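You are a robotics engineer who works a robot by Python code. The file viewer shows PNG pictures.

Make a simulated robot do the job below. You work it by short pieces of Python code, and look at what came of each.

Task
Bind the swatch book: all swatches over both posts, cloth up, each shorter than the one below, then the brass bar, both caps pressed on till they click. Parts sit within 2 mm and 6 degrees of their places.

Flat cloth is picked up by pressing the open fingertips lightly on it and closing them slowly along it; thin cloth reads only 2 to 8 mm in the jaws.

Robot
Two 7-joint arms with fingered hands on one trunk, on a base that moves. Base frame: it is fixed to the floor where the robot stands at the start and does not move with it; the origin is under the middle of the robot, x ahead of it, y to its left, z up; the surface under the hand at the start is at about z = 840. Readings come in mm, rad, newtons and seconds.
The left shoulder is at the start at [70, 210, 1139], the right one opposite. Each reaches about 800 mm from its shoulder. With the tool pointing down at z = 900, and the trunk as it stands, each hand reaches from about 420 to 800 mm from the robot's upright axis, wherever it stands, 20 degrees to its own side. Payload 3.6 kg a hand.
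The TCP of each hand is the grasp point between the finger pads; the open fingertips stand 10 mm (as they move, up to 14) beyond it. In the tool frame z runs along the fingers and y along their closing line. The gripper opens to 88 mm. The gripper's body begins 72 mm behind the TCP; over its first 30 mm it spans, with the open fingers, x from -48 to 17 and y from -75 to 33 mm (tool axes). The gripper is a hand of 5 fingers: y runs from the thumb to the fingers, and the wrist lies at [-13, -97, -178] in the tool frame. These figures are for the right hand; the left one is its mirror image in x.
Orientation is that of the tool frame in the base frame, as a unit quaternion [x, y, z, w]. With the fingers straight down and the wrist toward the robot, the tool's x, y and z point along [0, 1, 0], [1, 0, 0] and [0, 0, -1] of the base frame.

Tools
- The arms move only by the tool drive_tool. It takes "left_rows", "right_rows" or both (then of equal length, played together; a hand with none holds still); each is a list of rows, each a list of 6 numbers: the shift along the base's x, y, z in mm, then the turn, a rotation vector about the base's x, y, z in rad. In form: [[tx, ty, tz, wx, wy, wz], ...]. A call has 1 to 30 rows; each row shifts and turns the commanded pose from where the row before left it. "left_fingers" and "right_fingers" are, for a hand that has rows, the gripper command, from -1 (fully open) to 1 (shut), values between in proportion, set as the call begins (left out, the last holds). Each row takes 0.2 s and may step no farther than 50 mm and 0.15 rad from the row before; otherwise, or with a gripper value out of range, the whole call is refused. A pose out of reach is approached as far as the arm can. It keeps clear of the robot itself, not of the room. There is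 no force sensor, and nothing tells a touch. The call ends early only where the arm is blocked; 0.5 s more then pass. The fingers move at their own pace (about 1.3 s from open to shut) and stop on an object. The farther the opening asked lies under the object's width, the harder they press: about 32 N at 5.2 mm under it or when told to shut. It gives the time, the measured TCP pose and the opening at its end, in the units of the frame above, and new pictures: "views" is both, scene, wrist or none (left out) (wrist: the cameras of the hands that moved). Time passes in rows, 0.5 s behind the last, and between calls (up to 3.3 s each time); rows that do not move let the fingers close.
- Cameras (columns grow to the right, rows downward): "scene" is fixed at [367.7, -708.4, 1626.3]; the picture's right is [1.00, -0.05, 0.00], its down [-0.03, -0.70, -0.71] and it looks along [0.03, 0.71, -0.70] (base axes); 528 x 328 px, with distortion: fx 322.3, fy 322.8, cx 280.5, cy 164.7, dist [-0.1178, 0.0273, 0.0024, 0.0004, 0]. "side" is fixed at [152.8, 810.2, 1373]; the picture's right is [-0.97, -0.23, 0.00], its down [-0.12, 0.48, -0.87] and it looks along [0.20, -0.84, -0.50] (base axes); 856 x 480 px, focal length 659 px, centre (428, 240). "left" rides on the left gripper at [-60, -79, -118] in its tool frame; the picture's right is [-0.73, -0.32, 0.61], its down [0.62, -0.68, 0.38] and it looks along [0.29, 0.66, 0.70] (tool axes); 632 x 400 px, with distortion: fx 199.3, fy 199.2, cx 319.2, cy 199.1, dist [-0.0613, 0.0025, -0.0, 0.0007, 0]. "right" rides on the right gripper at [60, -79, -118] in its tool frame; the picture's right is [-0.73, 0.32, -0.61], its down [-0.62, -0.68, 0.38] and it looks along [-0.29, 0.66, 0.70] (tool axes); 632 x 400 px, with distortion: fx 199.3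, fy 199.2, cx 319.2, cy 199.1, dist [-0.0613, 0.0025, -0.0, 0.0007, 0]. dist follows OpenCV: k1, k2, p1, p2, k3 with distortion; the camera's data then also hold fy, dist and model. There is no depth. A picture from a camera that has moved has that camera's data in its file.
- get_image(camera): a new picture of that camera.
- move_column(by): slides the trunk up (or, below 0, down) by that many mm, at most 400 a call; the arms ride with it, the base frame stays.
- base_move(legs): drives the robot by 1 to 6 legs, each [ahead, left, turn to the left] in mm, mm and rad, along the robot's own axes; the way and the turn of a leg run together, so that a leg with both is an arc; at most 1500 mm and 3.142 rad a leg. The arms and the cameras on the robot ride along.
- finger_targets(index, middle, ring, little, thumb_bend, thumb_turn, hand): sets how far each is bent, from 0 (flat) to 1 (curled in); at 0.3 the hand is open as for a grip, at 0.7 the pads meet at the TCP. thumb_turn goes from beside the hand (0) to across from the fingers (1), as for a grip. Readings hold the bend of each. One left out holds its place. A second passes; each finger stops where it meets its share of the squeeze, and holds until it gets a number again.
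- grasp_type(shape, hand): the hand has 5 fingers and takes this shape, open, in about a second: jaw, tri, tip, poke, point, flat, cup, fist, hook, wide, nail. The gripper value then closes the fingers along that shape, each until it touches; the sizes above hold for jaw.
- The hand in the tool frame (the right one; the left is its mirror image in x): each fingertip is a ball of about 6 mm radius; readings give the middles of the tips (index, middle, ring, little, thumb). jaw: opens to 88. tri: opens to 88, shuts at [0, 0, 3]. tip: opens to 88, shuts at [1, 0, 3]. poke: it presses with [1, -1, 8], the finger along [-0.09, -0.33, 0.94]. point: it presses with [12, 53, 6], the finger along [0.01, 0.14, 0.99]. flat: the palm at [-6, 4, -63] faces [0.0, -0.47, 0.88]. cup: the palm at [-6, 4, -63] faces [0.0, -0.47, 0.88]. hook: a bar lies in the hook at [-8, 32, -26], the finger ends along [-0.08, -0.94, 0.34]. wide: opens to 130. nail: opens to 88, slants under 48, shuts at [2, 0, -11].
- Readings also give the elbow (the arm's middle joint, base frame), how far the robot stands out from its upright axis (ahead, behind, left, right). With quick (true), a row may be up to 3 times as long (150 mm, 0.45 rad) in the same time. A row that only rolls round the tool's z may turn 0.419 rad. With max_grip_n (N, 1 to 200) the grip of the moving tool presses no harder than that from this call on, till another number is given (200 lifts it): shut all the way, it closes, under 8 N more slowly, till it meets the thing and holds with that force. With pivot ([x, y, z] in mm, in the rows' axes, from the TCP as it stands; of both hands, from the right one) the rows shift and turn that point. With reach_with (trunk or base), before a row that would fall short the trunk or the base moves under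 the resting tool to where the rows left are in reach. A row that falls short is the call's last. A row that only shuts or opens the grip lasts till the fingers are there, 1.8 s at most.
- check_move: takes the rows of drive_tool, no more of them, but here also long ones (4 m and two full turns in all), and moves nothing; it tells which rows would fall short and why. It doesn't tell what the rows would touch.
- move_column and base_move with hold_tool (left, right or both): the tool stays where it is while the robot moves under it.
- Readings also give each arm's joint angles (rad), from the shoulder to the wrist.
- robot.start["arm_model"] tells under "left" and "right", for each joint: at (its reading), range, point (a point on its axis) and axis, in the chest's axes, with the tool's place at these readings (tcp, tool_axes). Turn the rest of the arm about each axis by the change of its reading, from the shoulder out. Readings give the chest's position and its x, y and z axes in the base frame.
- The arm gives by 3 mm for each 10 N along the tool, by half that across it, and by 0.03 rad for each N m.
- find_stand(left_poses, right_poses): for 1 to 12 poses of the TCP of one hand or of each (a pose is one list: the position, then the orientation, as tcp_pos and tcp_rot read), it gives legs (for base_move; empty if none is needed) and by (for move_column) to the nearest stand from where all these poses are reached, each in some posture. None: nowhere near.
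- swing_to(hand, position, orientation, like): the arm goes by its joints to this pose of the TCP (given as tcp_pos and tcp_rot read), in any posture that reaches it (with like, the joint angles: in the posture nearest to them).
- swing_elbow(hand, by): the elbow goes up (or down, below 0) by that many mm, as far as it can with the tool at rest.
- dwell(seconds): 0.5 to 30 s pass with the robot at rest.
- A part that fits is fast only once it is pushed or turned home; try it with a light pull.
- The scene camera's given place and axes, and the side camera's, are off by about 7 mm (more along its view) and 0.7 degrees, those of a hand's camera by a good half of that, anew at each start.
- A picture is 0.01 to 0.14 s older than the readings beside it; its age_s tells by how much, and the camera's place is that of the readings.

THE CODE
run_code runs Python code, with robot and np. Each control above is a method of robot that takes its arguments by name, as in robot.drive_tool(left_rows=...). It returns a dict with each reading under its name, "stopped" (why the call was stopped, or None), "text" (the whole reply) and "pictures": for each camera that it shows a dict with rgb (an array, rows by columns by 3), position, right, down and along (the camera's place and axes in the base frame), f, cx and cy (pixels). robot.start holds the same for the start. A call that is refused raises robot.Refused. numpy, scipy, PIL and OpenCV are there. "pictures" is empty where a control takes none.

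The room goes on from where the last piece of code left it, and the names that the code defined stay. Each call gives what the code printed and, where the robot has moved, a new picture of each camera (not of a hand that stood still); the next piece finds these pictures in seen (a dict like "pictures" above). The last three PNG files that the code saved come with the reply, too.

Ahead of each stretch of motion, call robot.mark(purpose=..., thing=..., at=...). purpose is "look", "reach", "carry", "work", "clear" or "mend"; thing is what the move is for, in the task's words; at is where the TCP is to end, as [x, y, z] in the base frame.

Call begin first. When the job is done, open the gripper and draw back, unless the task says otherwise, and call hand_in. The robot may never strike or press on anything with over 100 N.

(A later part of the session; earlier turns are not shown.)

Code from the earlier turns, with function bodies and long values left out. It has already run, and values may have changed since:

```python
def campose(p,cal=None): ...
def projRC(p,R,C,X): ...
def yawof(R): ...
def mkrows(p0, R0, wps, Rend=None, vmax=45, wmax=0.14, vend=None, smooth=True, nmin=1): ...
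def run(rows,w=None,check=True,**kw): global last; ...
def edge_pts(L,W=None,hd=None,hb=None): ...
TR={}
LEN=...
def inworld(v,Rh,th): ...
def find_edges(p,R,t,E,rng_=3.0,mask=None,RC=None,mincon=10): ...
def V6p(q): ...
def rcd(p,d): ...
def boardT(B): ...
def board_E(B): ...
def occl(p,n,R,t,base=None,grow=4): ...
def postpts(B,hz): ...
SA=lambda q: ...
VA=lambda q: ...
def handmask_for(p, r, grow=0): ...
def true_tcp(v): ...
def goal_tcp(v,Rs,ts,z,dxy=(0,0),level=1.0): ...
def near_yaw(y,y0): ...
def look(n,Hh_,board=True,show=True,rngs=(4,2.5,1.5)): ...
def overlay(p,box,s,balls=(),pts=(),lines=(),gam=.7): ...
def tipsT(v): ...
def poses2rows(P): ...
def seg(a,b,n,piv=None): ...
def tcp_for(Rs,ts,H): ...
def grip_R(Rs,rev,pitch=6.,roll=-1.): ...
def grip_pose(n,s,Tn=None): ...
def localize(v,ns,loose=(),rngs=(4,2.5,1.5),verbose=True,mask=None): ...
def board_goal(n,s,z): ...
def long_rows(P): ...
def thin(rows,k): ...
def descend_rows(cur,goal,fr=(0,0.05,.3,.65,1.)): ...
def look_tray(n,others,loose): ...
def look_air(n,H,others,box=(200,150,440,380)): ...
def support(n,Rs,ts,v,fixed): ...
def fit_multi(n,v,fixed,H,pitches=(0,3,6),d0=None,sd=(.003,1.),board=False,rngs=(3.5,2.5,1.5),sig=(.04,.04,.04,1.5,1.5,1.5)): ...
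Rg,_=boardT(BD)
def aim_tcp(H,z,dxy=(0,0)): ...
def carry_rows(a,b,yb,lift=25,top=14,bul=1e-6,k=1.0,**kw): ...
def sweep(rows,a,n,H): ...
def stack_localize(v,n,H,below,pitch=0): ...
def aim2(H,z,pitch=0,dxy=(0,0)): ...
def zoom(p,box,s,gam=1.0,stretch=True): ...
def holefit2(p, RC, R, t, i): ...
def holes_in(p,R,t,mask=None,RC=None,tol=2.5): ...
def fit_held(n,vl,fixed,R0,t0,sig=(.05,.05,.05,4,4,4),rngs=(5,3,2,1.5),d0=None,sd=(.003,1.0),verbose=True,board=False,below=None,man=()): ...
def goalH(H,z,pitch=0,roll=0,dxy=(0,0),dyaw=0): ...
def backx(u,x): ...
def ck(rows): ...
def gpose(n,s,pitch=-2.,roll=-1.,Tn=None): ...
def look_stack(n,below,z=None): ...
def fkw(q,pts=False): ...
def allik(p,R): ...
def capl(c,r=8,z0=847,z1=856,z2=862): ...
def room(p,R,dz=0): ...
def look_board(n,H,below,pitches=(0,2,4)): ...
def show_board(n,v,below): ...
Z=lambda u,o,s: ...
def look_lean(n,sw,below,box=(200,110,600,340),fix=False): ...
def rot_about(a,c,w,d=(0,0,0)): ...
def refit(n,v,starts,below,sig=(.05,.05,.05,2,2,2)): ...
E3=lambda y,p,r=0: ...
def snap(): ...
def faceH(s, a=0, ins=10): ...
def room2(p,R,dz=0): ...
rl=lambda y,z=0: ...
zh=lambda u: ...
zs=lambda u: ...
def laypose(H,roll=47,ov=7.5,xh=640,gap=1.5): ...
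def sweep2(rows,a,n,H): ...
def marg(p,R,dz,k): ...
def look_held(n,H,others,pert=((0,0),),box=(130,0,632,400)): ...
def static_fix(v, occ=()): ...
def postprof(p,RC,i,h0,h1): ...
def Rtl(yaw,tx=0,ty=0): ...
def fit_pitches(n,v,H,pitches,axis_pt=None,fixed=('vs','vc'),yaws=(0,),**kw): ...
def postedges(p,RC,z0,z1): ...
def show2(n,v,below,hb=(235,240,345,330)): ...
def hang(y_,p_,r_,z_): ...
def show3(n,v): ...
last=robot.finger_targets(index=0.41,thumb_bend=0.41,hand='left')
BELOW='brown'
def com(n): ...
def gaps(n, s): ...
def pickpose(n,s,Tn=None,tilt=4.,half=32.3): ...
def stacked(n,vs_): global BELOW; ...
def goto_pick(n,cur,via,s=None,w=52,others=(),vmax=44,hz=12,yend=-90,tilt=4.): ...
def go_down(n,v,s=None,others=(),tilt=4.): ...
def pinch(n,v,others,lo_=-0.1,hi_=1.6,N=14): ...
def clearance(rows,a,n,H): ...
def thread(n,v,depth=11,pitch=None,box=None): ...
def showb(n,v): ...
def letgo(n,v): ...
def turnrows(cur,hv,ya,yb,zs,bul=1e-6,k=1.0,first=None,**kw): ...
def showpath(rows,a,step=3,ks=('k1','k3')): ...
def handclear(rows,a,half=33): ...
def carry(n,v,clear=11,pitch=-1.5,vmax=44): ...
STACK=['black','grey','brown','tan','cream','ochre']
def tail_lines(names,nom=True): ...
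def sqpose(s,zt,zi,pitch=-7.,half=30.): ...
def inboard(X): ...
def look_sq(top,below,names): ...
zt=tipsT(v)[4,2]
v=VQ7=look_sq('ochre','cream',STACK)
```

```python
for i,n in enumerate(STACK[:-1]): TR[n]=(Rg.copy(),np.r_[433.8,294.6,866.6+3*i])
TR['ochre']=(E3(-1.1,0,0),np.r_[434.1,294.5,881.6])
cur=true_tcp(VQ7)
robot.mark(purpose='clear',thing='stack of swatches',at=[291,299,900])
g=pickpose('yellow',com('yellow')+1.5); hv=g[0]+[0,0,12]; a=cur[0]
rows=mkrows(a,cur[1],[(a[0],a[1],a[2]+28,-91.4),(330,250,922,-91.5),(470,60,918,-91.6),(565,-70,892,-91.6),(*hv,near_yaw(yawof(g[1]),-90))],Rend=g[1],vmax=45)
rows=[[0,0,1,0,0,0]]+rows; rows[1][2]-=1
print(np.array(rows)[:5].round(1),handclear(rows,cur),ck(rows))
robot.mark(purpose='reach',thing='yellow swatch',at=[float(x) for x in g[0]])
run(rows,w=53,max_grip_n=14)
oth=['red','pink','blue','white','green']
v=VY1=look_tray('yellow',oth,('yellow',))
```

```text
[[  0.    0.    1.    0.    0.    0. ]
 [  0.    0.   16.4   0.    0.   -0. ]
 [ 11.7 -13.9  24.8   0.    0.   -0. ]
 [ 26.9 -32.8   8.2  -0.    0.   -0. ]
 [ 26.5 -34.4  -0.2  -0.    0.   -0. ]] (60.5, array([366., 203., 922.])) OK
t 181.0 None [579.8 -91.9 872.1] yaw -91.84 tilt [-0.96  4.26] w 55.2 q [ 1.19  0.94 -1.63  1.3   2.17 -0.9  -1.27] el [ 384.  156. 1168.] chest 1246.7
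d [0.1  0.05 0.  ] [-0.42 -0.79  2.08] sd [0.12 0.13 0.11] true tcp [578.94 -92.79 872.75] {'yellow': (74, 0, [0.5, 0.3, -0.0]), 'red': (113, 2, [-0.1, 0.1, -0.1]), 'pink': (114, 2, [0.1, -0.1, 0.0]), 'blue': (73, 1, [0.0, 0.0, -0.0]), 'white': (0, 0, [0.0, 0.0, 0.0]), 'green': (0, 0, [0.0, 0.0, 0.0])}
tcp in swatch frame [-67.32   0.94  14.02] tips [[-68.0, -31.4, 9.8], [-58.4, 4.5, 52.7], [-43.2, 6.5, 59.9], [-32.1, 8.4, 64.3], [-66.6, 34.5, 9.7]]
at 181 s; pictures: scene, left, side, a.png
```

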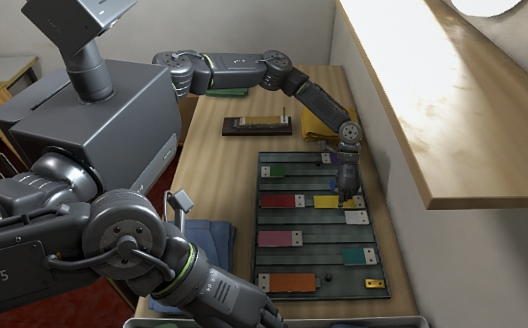

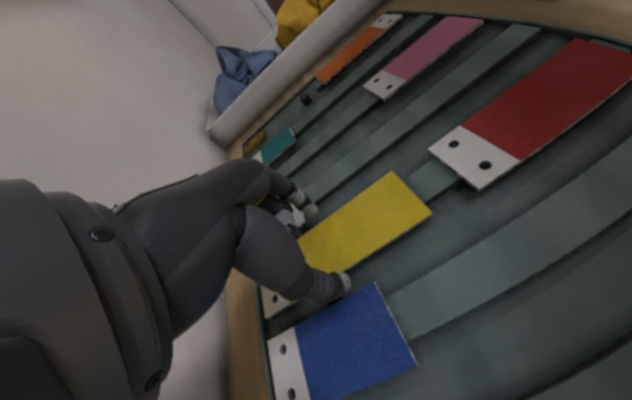

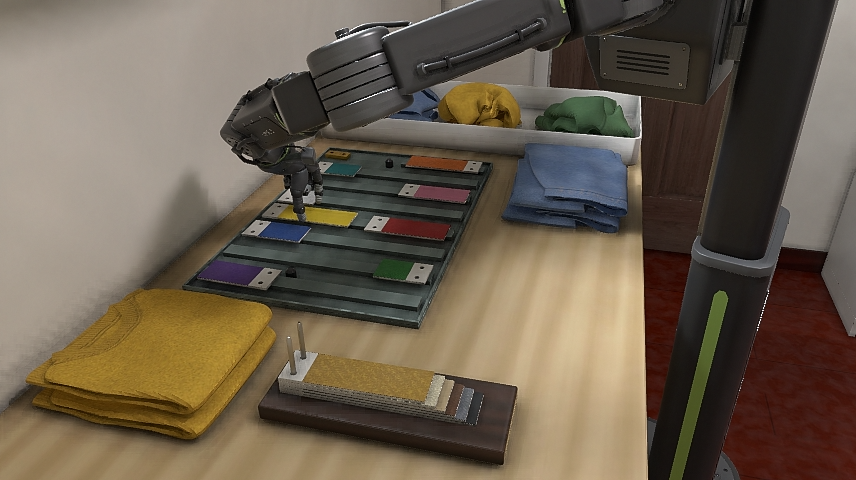

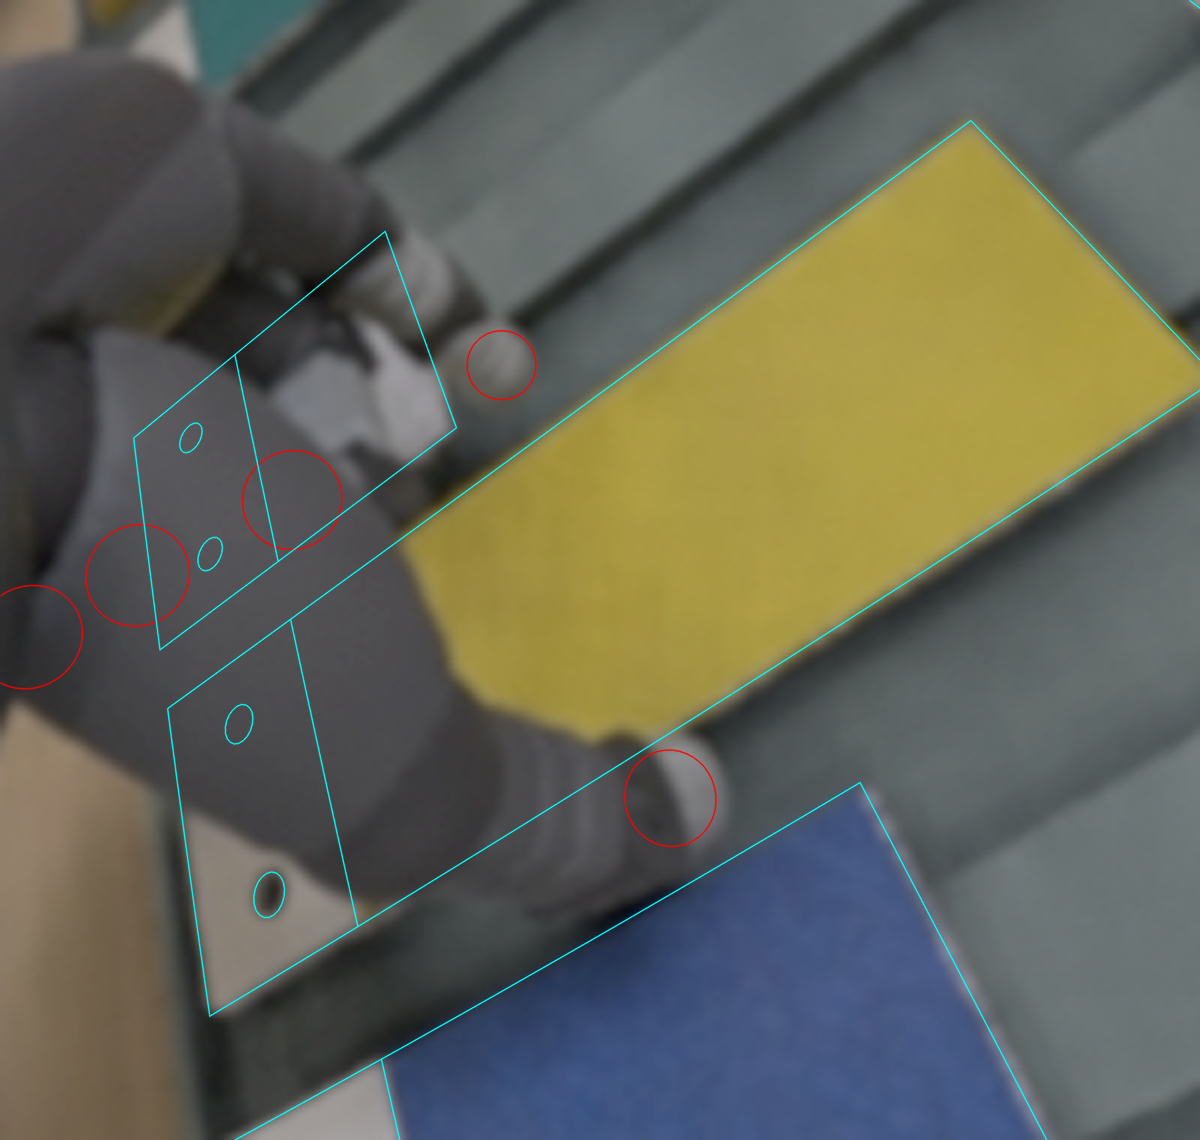

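```python
oth=['red','pink','blue']
v=VY2=go_down('yellow',VY1,s=com('yellow')+2,others=oth,tilt=1.)
v=VY3=pinch('yellow',v,oth)
```

```text
move [  2.44  -1.01 -13.02]
t 182.1 None [583.7 -93.5 857.2] yaw -91.38 tilt [-1.02  1.04] w 55.2 q [ 1.16  0.95 -1.62  1.31  2.15 -0.82 -1.29] el [ 384.  160. 1166.] chest 1246.7
d [0.17 0.06 0.03] [-0.64 -1.36  0.6 ] sd [0.13 0.13 0.08] true tcp [582.   -94.55 859.03] {'yellow': (63, 1, [-0.1, -0.2, -0.1]), 'red': (95, 2, [-0.1, 0.0, -0.2]), 'pink': (85, 2, [0.1, -0.1, 0.0]), 'blue': (64, 1, [0.1, 0.0, -0.0])}
tcp in swatch frame [-64.14  -0.65   0.31] tips [[-64.2, -33.0, -3.9], [-57.5, 3.0, 39.5], [-42.8, 5.2, 47.5], [-32.0, 7.2, 52.6], [-63.5, 32.9, -4.0]]
t 183.5 None [583.9 -93.6 857.4] yaw -91.38 tilt [-1.02  0.93] w 41.3 q [ 1.16  0.95 -1.62  1.31  2.15 -0.82 -1.29] el [ 384.  160. 1166.] chest 1246.7
[[0.5, 28.5, 3.2], [7.0, -3.1, -44.9], [21.8, -5.0, -49.2], [30.7, -7.1, -55.3], [-0.2, -27.1, 3.2]]
d [ 0.21  0.16 -0.02] [-0.54 -1.31  0.3 ] sd [0.13 0.13 0.09] true tcp [582.26 -94.68 858.94] {'yellow': (64, 0, [0.1, -1.0, -0.1]), 'red': (95, 2, [-0.1, 0.0, -0.1]), 'pink': (85, 2, [0.1, -0.0, 0.0]), 'blue': (64, 1, [0.0, 0.0, -0.0])}
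tcp in swatch frame [-64.01   0.05   0.21] tips [[-63.4, -28.5, -2.6], [-56.2, 3.8, 44.9], [-41.4, 5.9, 49.0], [-32.4, 8.1, 54.9], [-64.4, 27.1, -3.4]]
yellow t [646.24 -96.76 858.82] yaw -1.95 head up 0.02 roll -0.44 sd [0.34 0.16 0.15 0.15 0.25 0.15] n [(86, 0)] med 0.12
[[-63.4, -28.6, -2.9], [-64.5, 27.0, -3.2]]
at 184 s; pictures: scene, left, side, a.png
```

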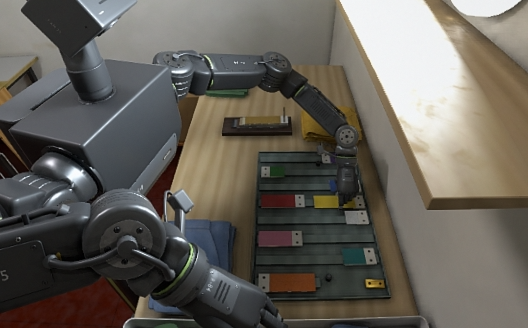

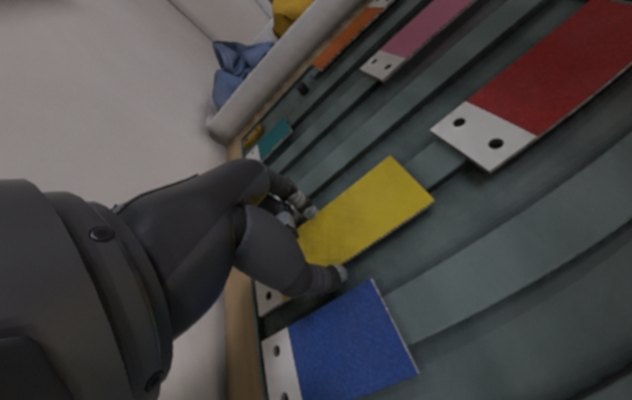

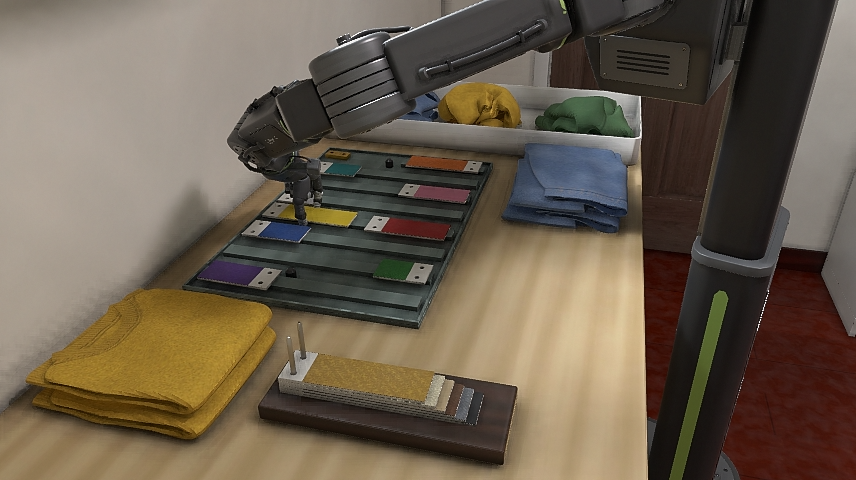

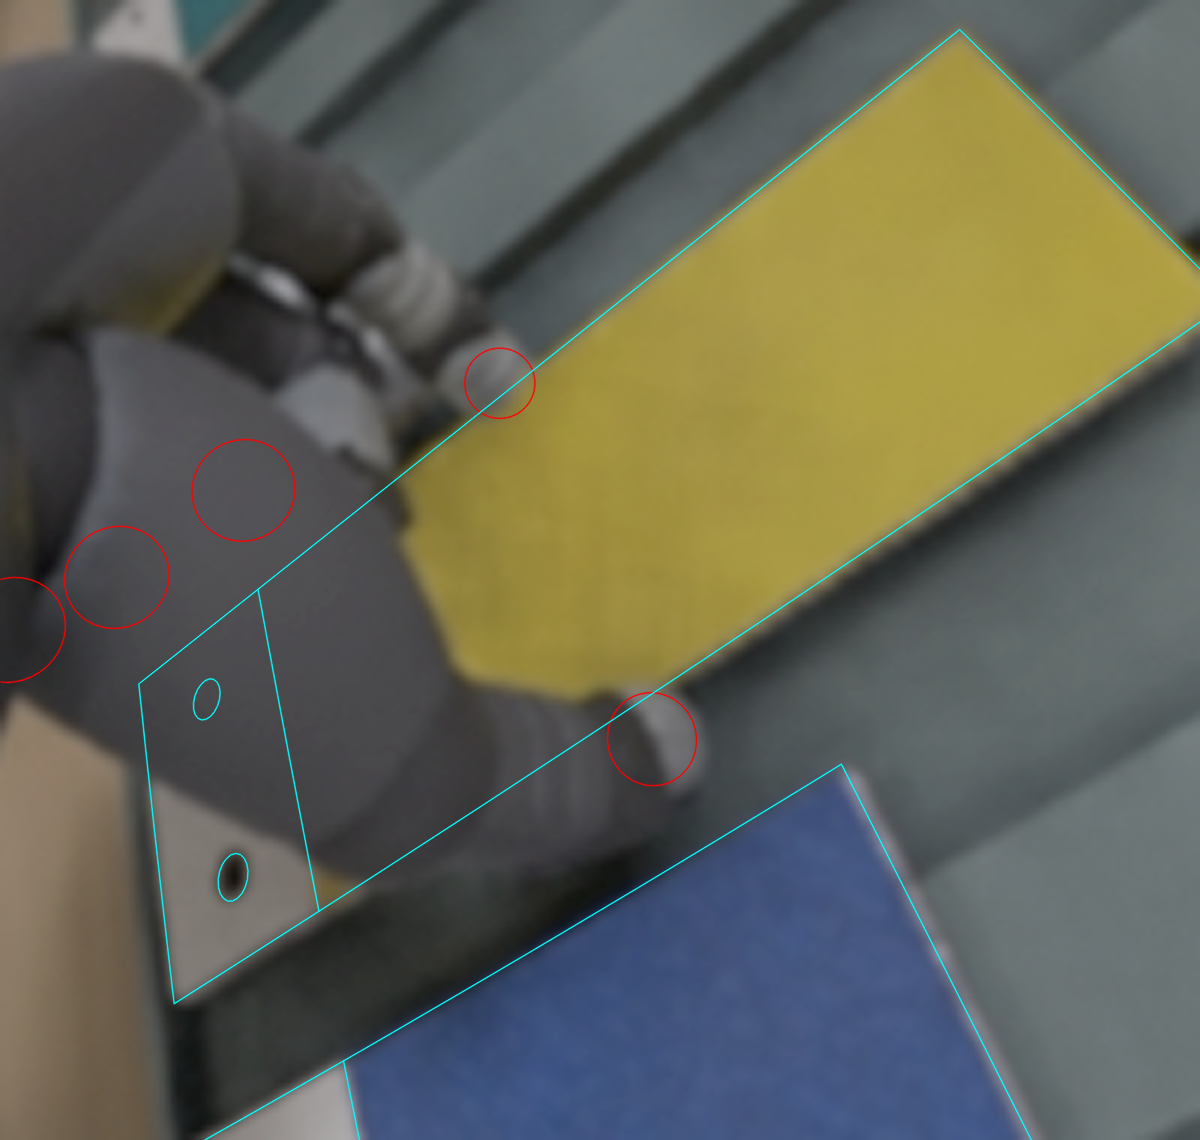

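```python
def go_down(n,v,s=None,others=(),tilt=1.):
    s=com(n)+2 if s is None else s
    cur=true_tcp(v); TR[n]=v['sw']; g=pickpose(n,s,tilt=tilt); print('move',g[0]-cur[0])
    run(descend_rows(cur,(g[0]+[0,0,0.15],g[1]),fr=(0.1,.45,.8,1.)))
    return look_tray(n,list(others),(n,))
v=VY4=carry('yellow',VY3,clear=11,pitch=-1.)
```

```text
[369.59 296.18 950.18] -90.8 [-0.32  2.02 -0.  ] 13 (11.0, array([370., 296., 950.])) OK
t 186.9 None [372.3 298.9 949.6] yaw -90.92 tilt [-0.67  1.72] w 41.3 q [ 1.24  1.93 -1.83  1.42  2.44 -1.33 -2.1 ] el [ 155.  303. 1269.] chest 1250.3
[[-0.5, 27.3, 3.7], [6.6, -2.0, -49.5], [21.6, -3.8, -54.5], [30.7, -4.7, -60.4], [0.2, -27.3, 3.0]]
yellow score 188 (start -3) t [436.12 293.25 948.43] yaw -2.24 head up -0.53 roll 1.04 d [-0.1  -0.02 -0.04] [ 0.31 -1.81  2.11]
   tcp in swatch frame [-64.35   0.34   0.91] pitch in hand -1.17 tips [[-64.3, -27.1, -1.9], [-56.8, 4.0, 50.2], [-41.8, 6.3, 54.8], [-32.6, 7.6, 60.5], [-64.8, 27.5, -2.9]]
   off aim [ 2.55 -1.62] height of underside over tips 10.5 yaw err -1.01
at 187 s; pictures: scene, left, side, a.png
```

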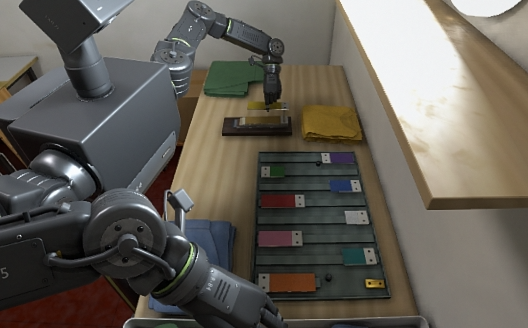

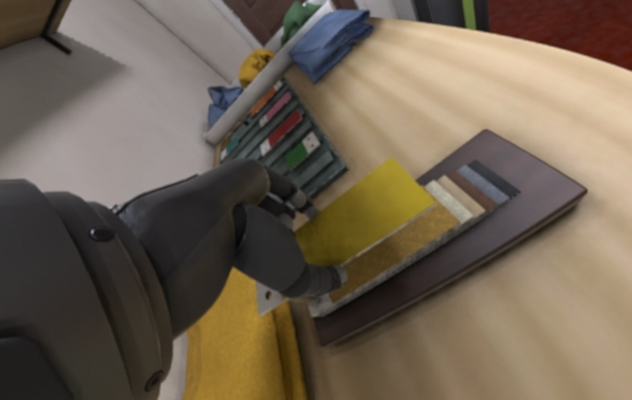

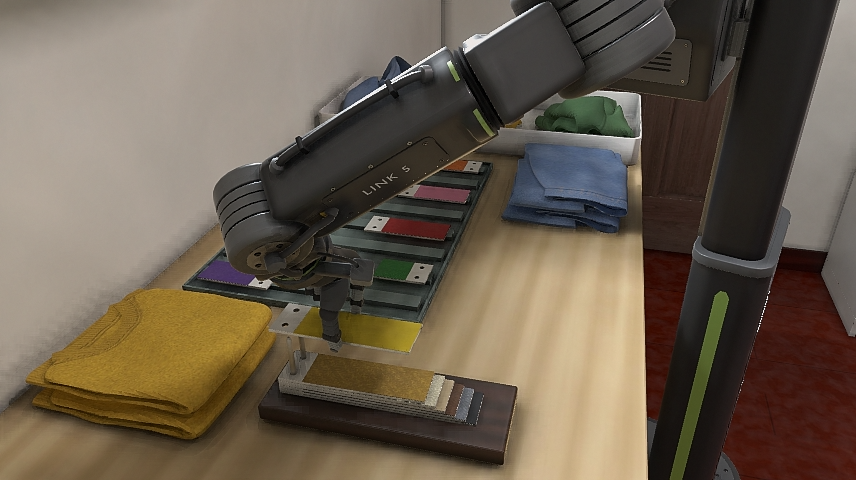

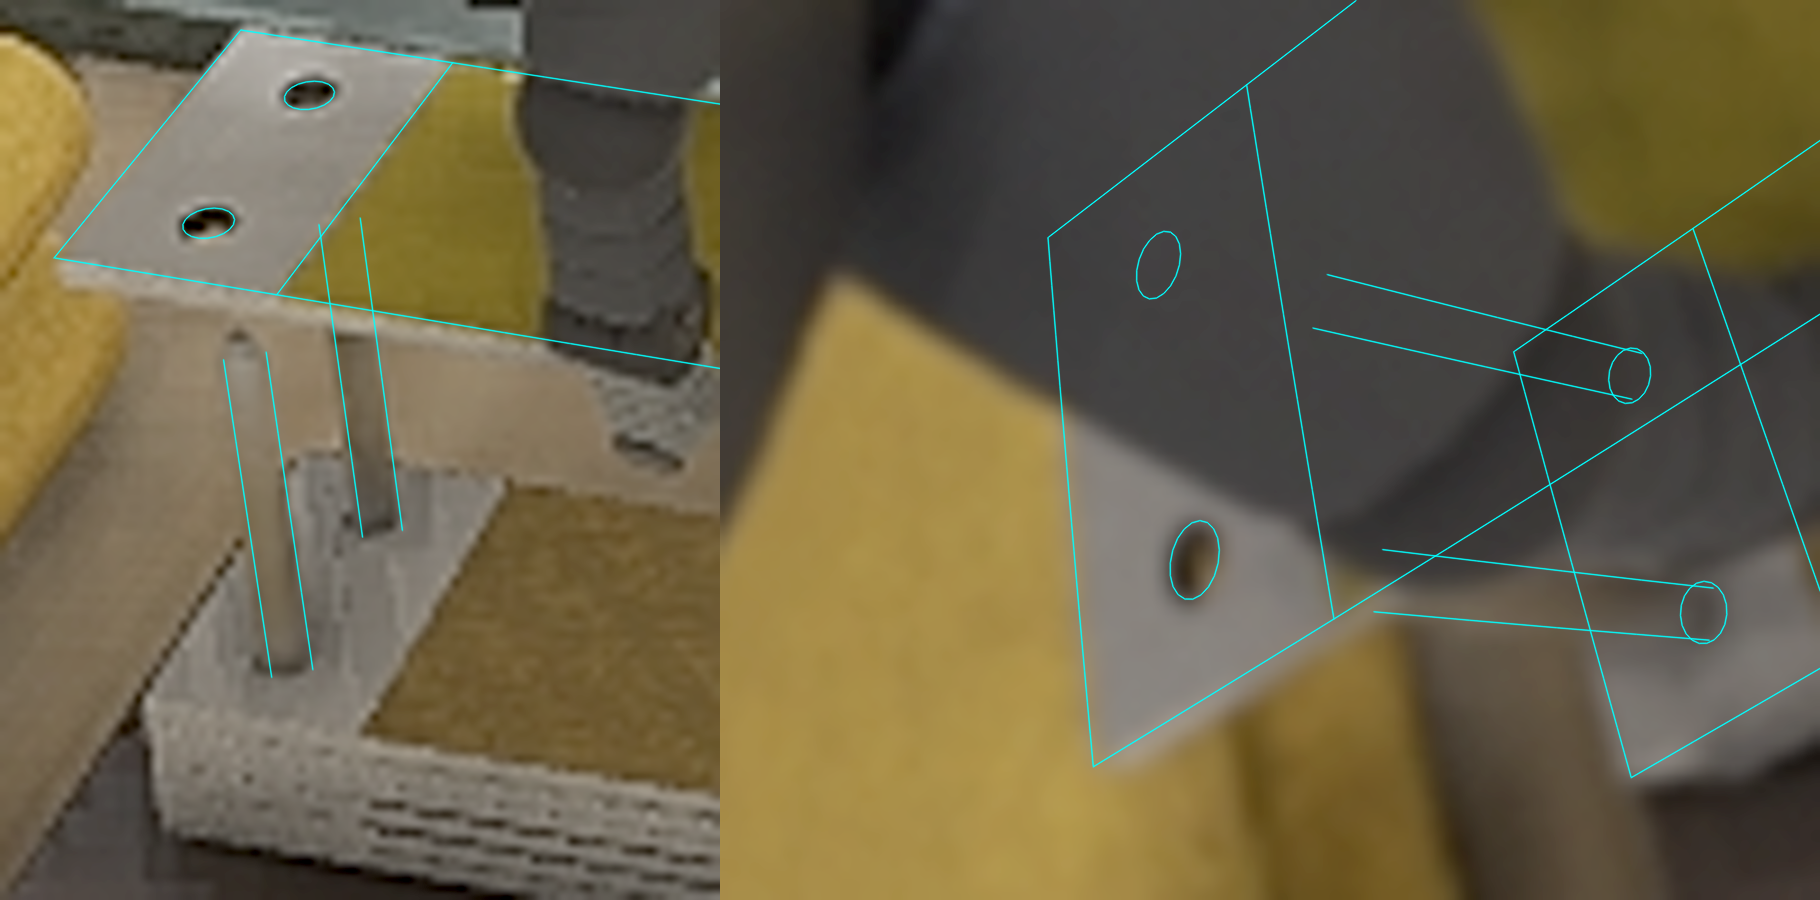

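```python
v=VY5=thread('yellow',VY4)
```

```text
move [ -2.59   0.49 -21.5 ] [-0.    0.    1.01]
t 189.0 None [369.4 296.4 929.3] yaw -89.77 tilt [-0.69  1.83] w 41.0 q [ 1.24  1.9  -1.9   1.4   2.48 -1.27 -2.13] el [ 159.  300. 1265.] chest 1250.3
[[-1.3, 28.7, 2.3], [6.6, -2.0, -49.5], [21.6, -3.8, -54.5], [30.7, -4.7, -60.4], [0.0, -27.3, 2.9]]
yellow score 204 (start 6) t [432.34 293.72 934.44] yaw -0.94 head up 5.33 roll 1.20 d [-0.08  0.01 -0.03] [ 1.19 -3.13  1.41]
   tcp in swatch frame [-63.81   0.02   0.3 ] pitch in hand -7.16 tips [[-64.8, -28.8, -0.9], [-51.2, 3.8, 48.5], [-35.7, 6.0, 51.5], [-25.9, 7.2, 56.2], [-64.7, 27.2, -3.5]]
   off aim [-1.07 -1.15] height of underside over tips -3.5 yaw err 0.30
at 189 s; pictures: scene, left, side, a.png
```

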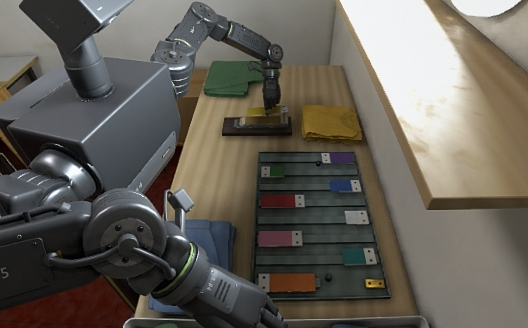

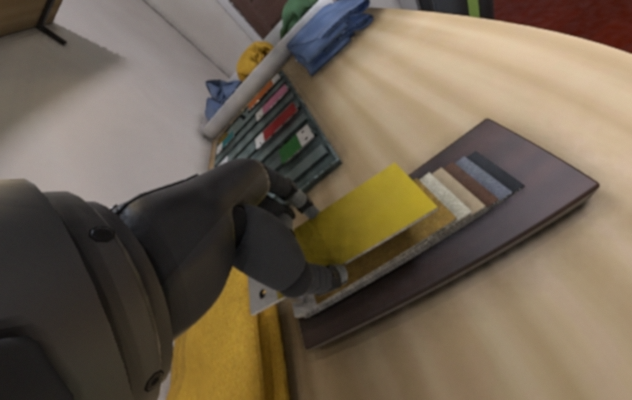

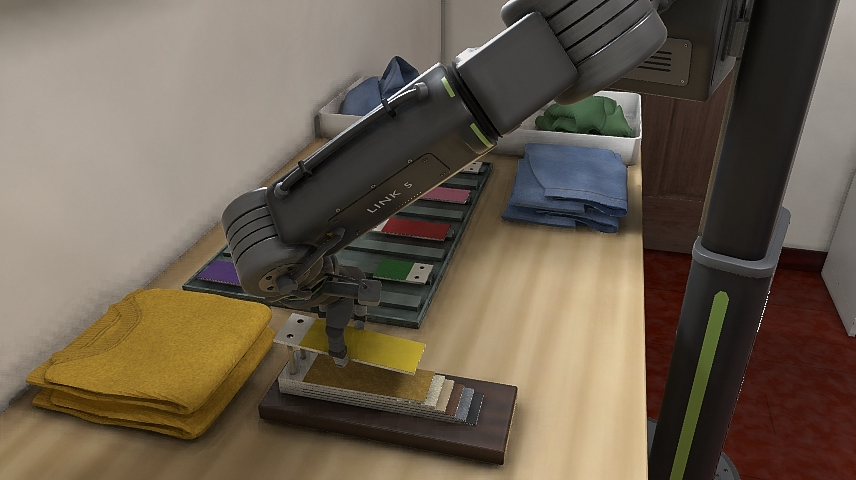

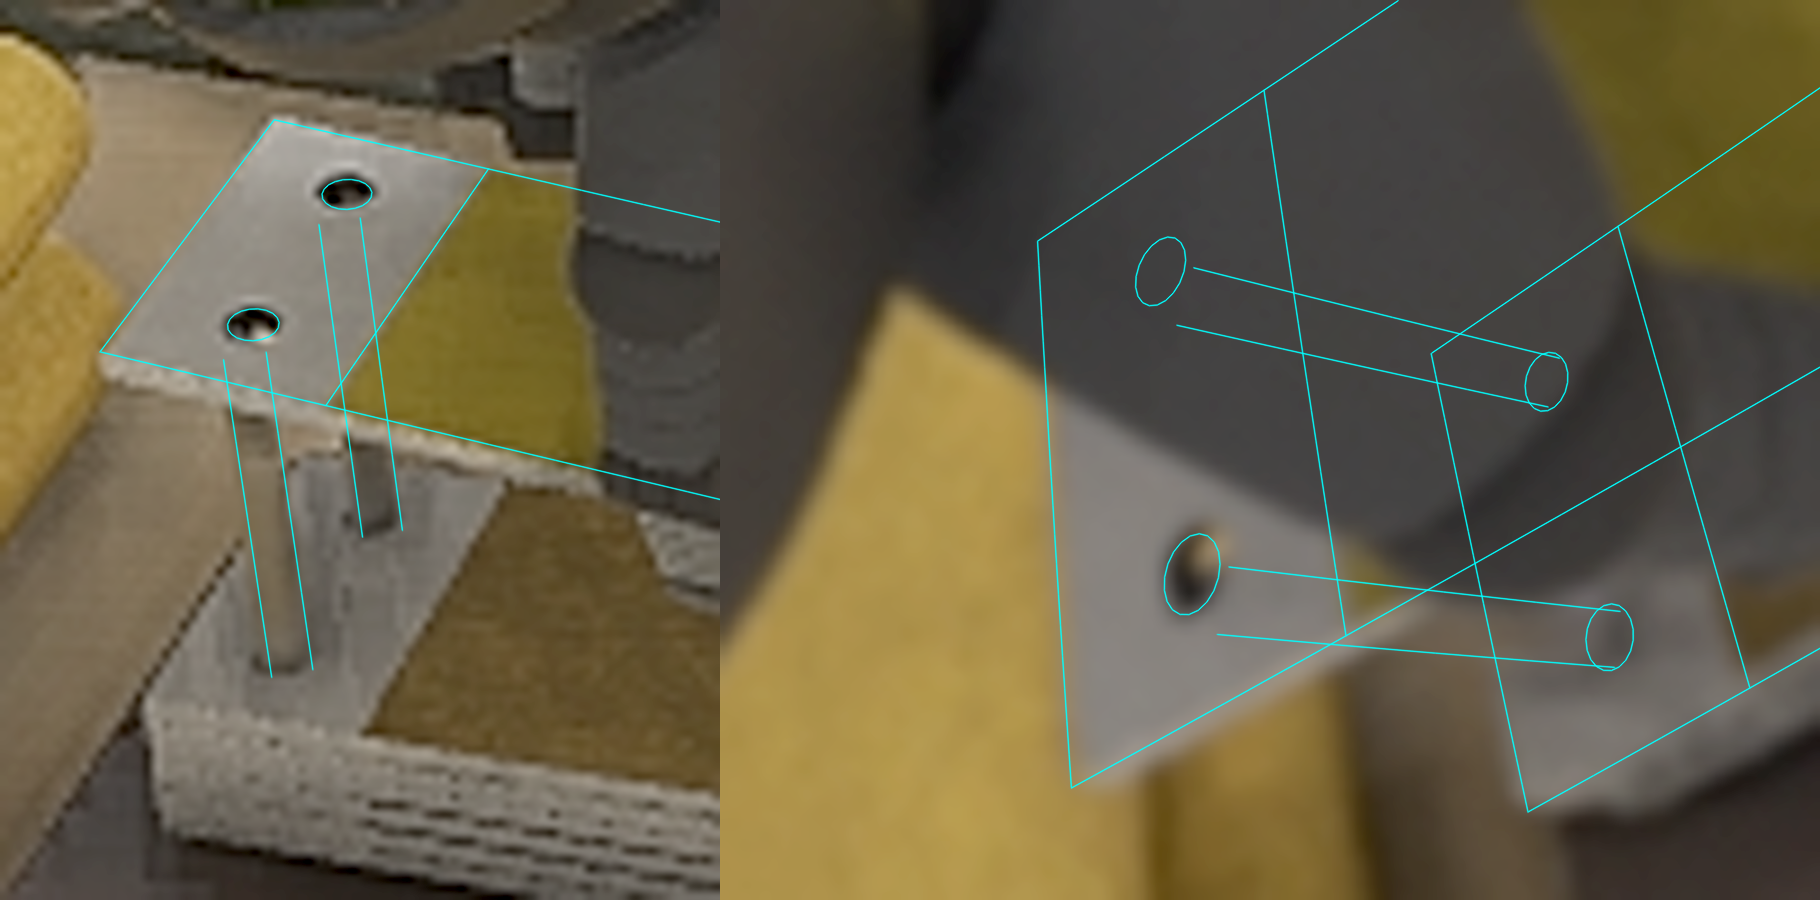

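```python
H=v['H']
run([[1.0,1.2,0.3,0,0,0],[-0.1,0,-1.5,0,0.035,0],[-0.1,0,-2.5,0,0.035,0]]); print(last['left_fingertips'])
v=VY6=look_board('yellow',H,BELOW,pitches=(-2,0,3,6)); showb('yellow',v)
```

```text
t 190.3 None [368.6 299.1 923. ] yaw -89.77 tilt [-0.58  5.84] w 41.0 q [ 1.23  1.84 -1.91  1.34  2.48 -1.32 -2.1 ] el [ 176.  299. 1262.] chest 1250.3
[[-0.9, 27.4, 4.4], [6.6, -2.0, -49.5], [21.6, -3.8, -54.5], [30.7, -4.7, -60.4], [0.0, -27.3, 2.9]]
yellow score 170 (start 0) t [433.43 295.48 920.83] yaw -1.11 head up -2.84 roll 1.52 d [-0.03 -0.1   0.05] [ 0.59 -2.51  0.26]
   tcp in swatch frame [-64.44  -0.68  -0.09] pitch in hand -2.87 tips [[-65.0, -28.2, -3.4], [-55.5, 3.4, 48.9], [-40.3, 5.7, 53.1], [-30.9, 7.0, 58.5], [-65.2, 26.5, -4.1]]
   off aim [-0.2   0.62] height of underside over tips -17.1 yaw err 0.12
at 190 s; pictures: scene, left, side, a.png
```

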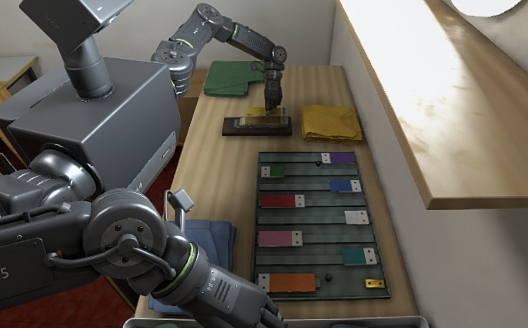

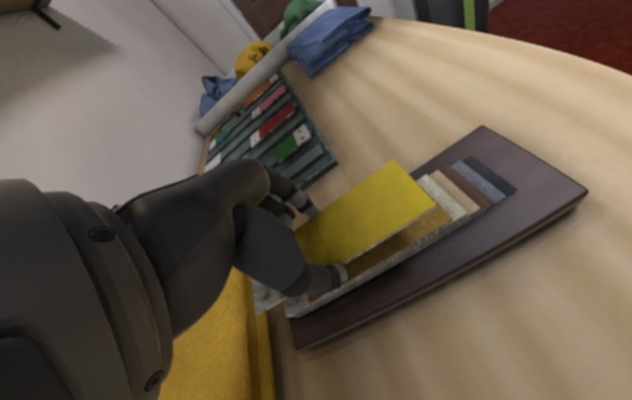

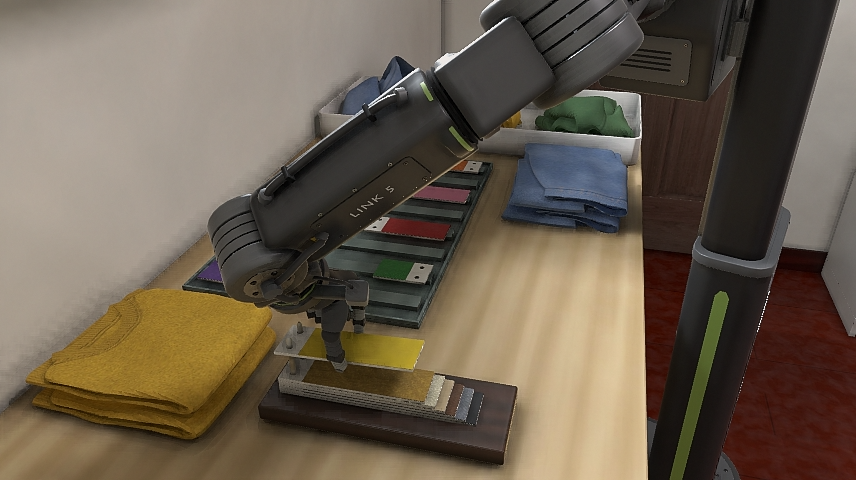

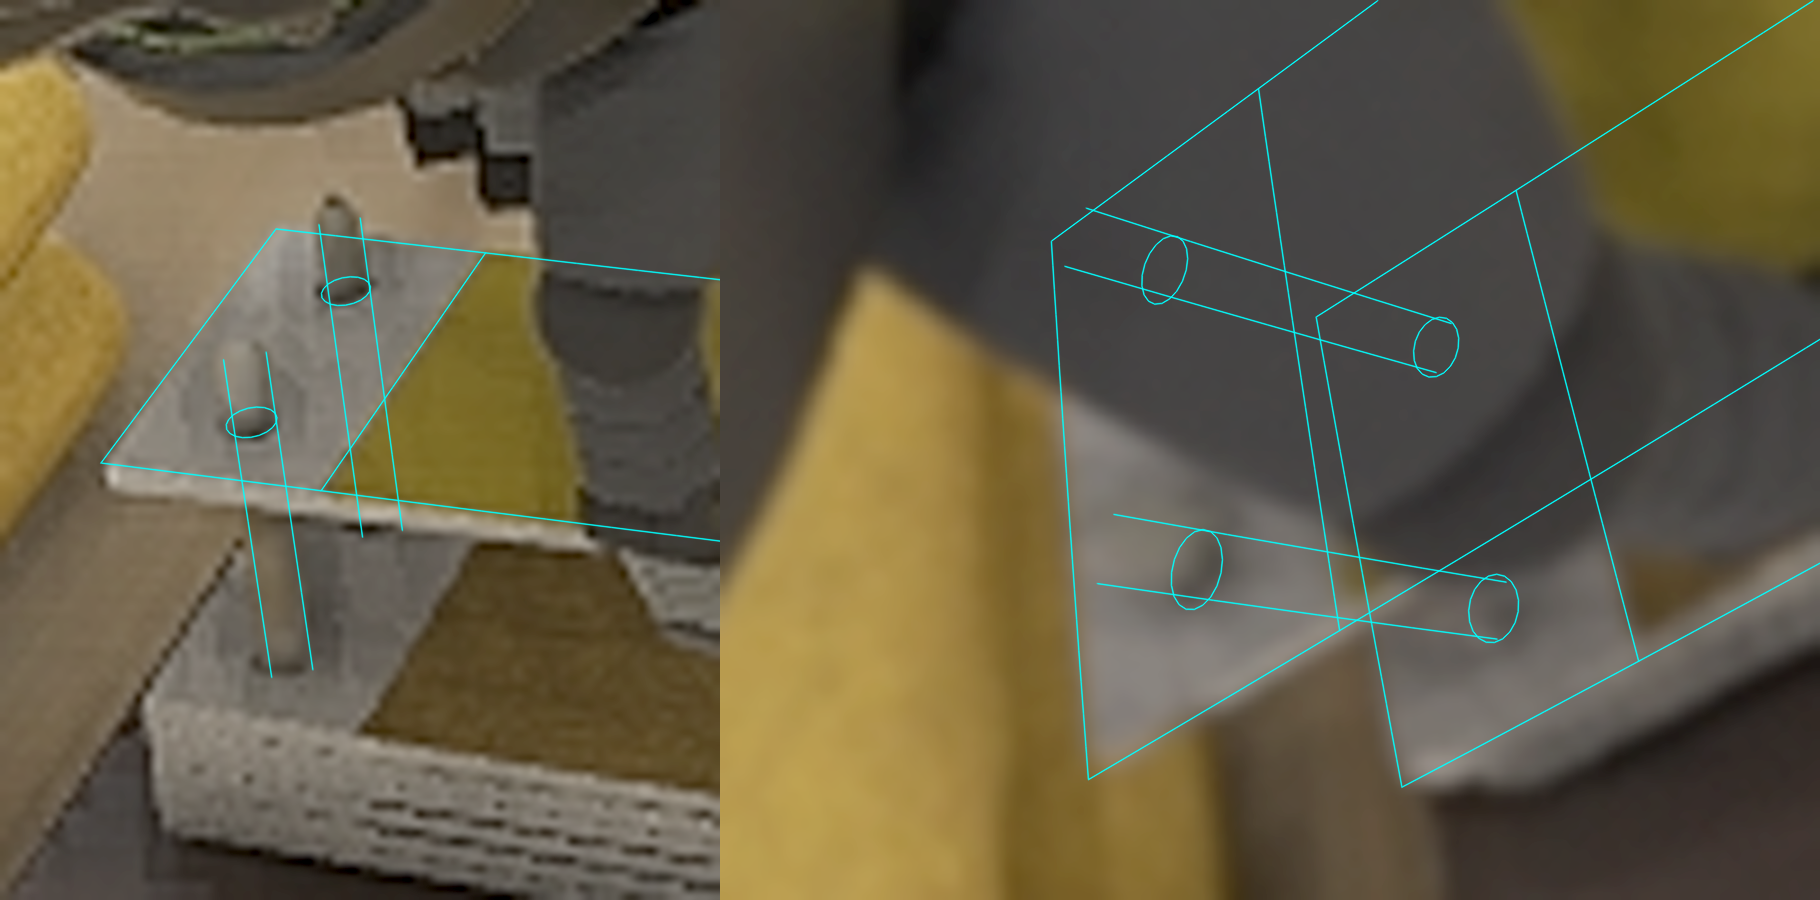

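```python
vs_=letgo('yellow',VY6)
def flat_ok(vs_):
    Rs,ts=vs_['sw']; sc_=support_side(vs_); print('side support',sc_); return sc_>60
def support_side(v,n=None):
    Rs,ts=v['sw']; p=v['vs']; E=edge_pts(LEN[n or CURN]); uv,nn,con,near=find_edges(p,Rs,ts,E,1.8,handmask_for(p,last),campose(p)); ok=np.isfinite(uv[:,0])
    e=((projRC(p,*campose(p),np.c_[E[:,:2],np.zeros(len(E))]@Rs.T+ts)-uv)*nn).sum(1)[ok]; return round(np.exp(-(e/.7)**2).sum()/len(E)*100)
CURN='yellow'; print(support_side(vs_))
```

```text
t 191.7 None [368.8 298.6 923.2] yaw -89.77 tilt [-0.58  5.84] w 55.5 q [ 1.23  1.85 -1.91  1.34  2.48 -1.32 -2.1 ] el [ 176.  298. 1261.] chest 1250.3
yellow t [434.59 293.78 885.31] yaw -0.19 head up 0.03 roll 0.10 sd [0.16 0.16 0.26 0.19 0.35 0.25] n [(150, 0)] med 0.31
62
at 192 s; pictures: scene, left, side, a.png
```

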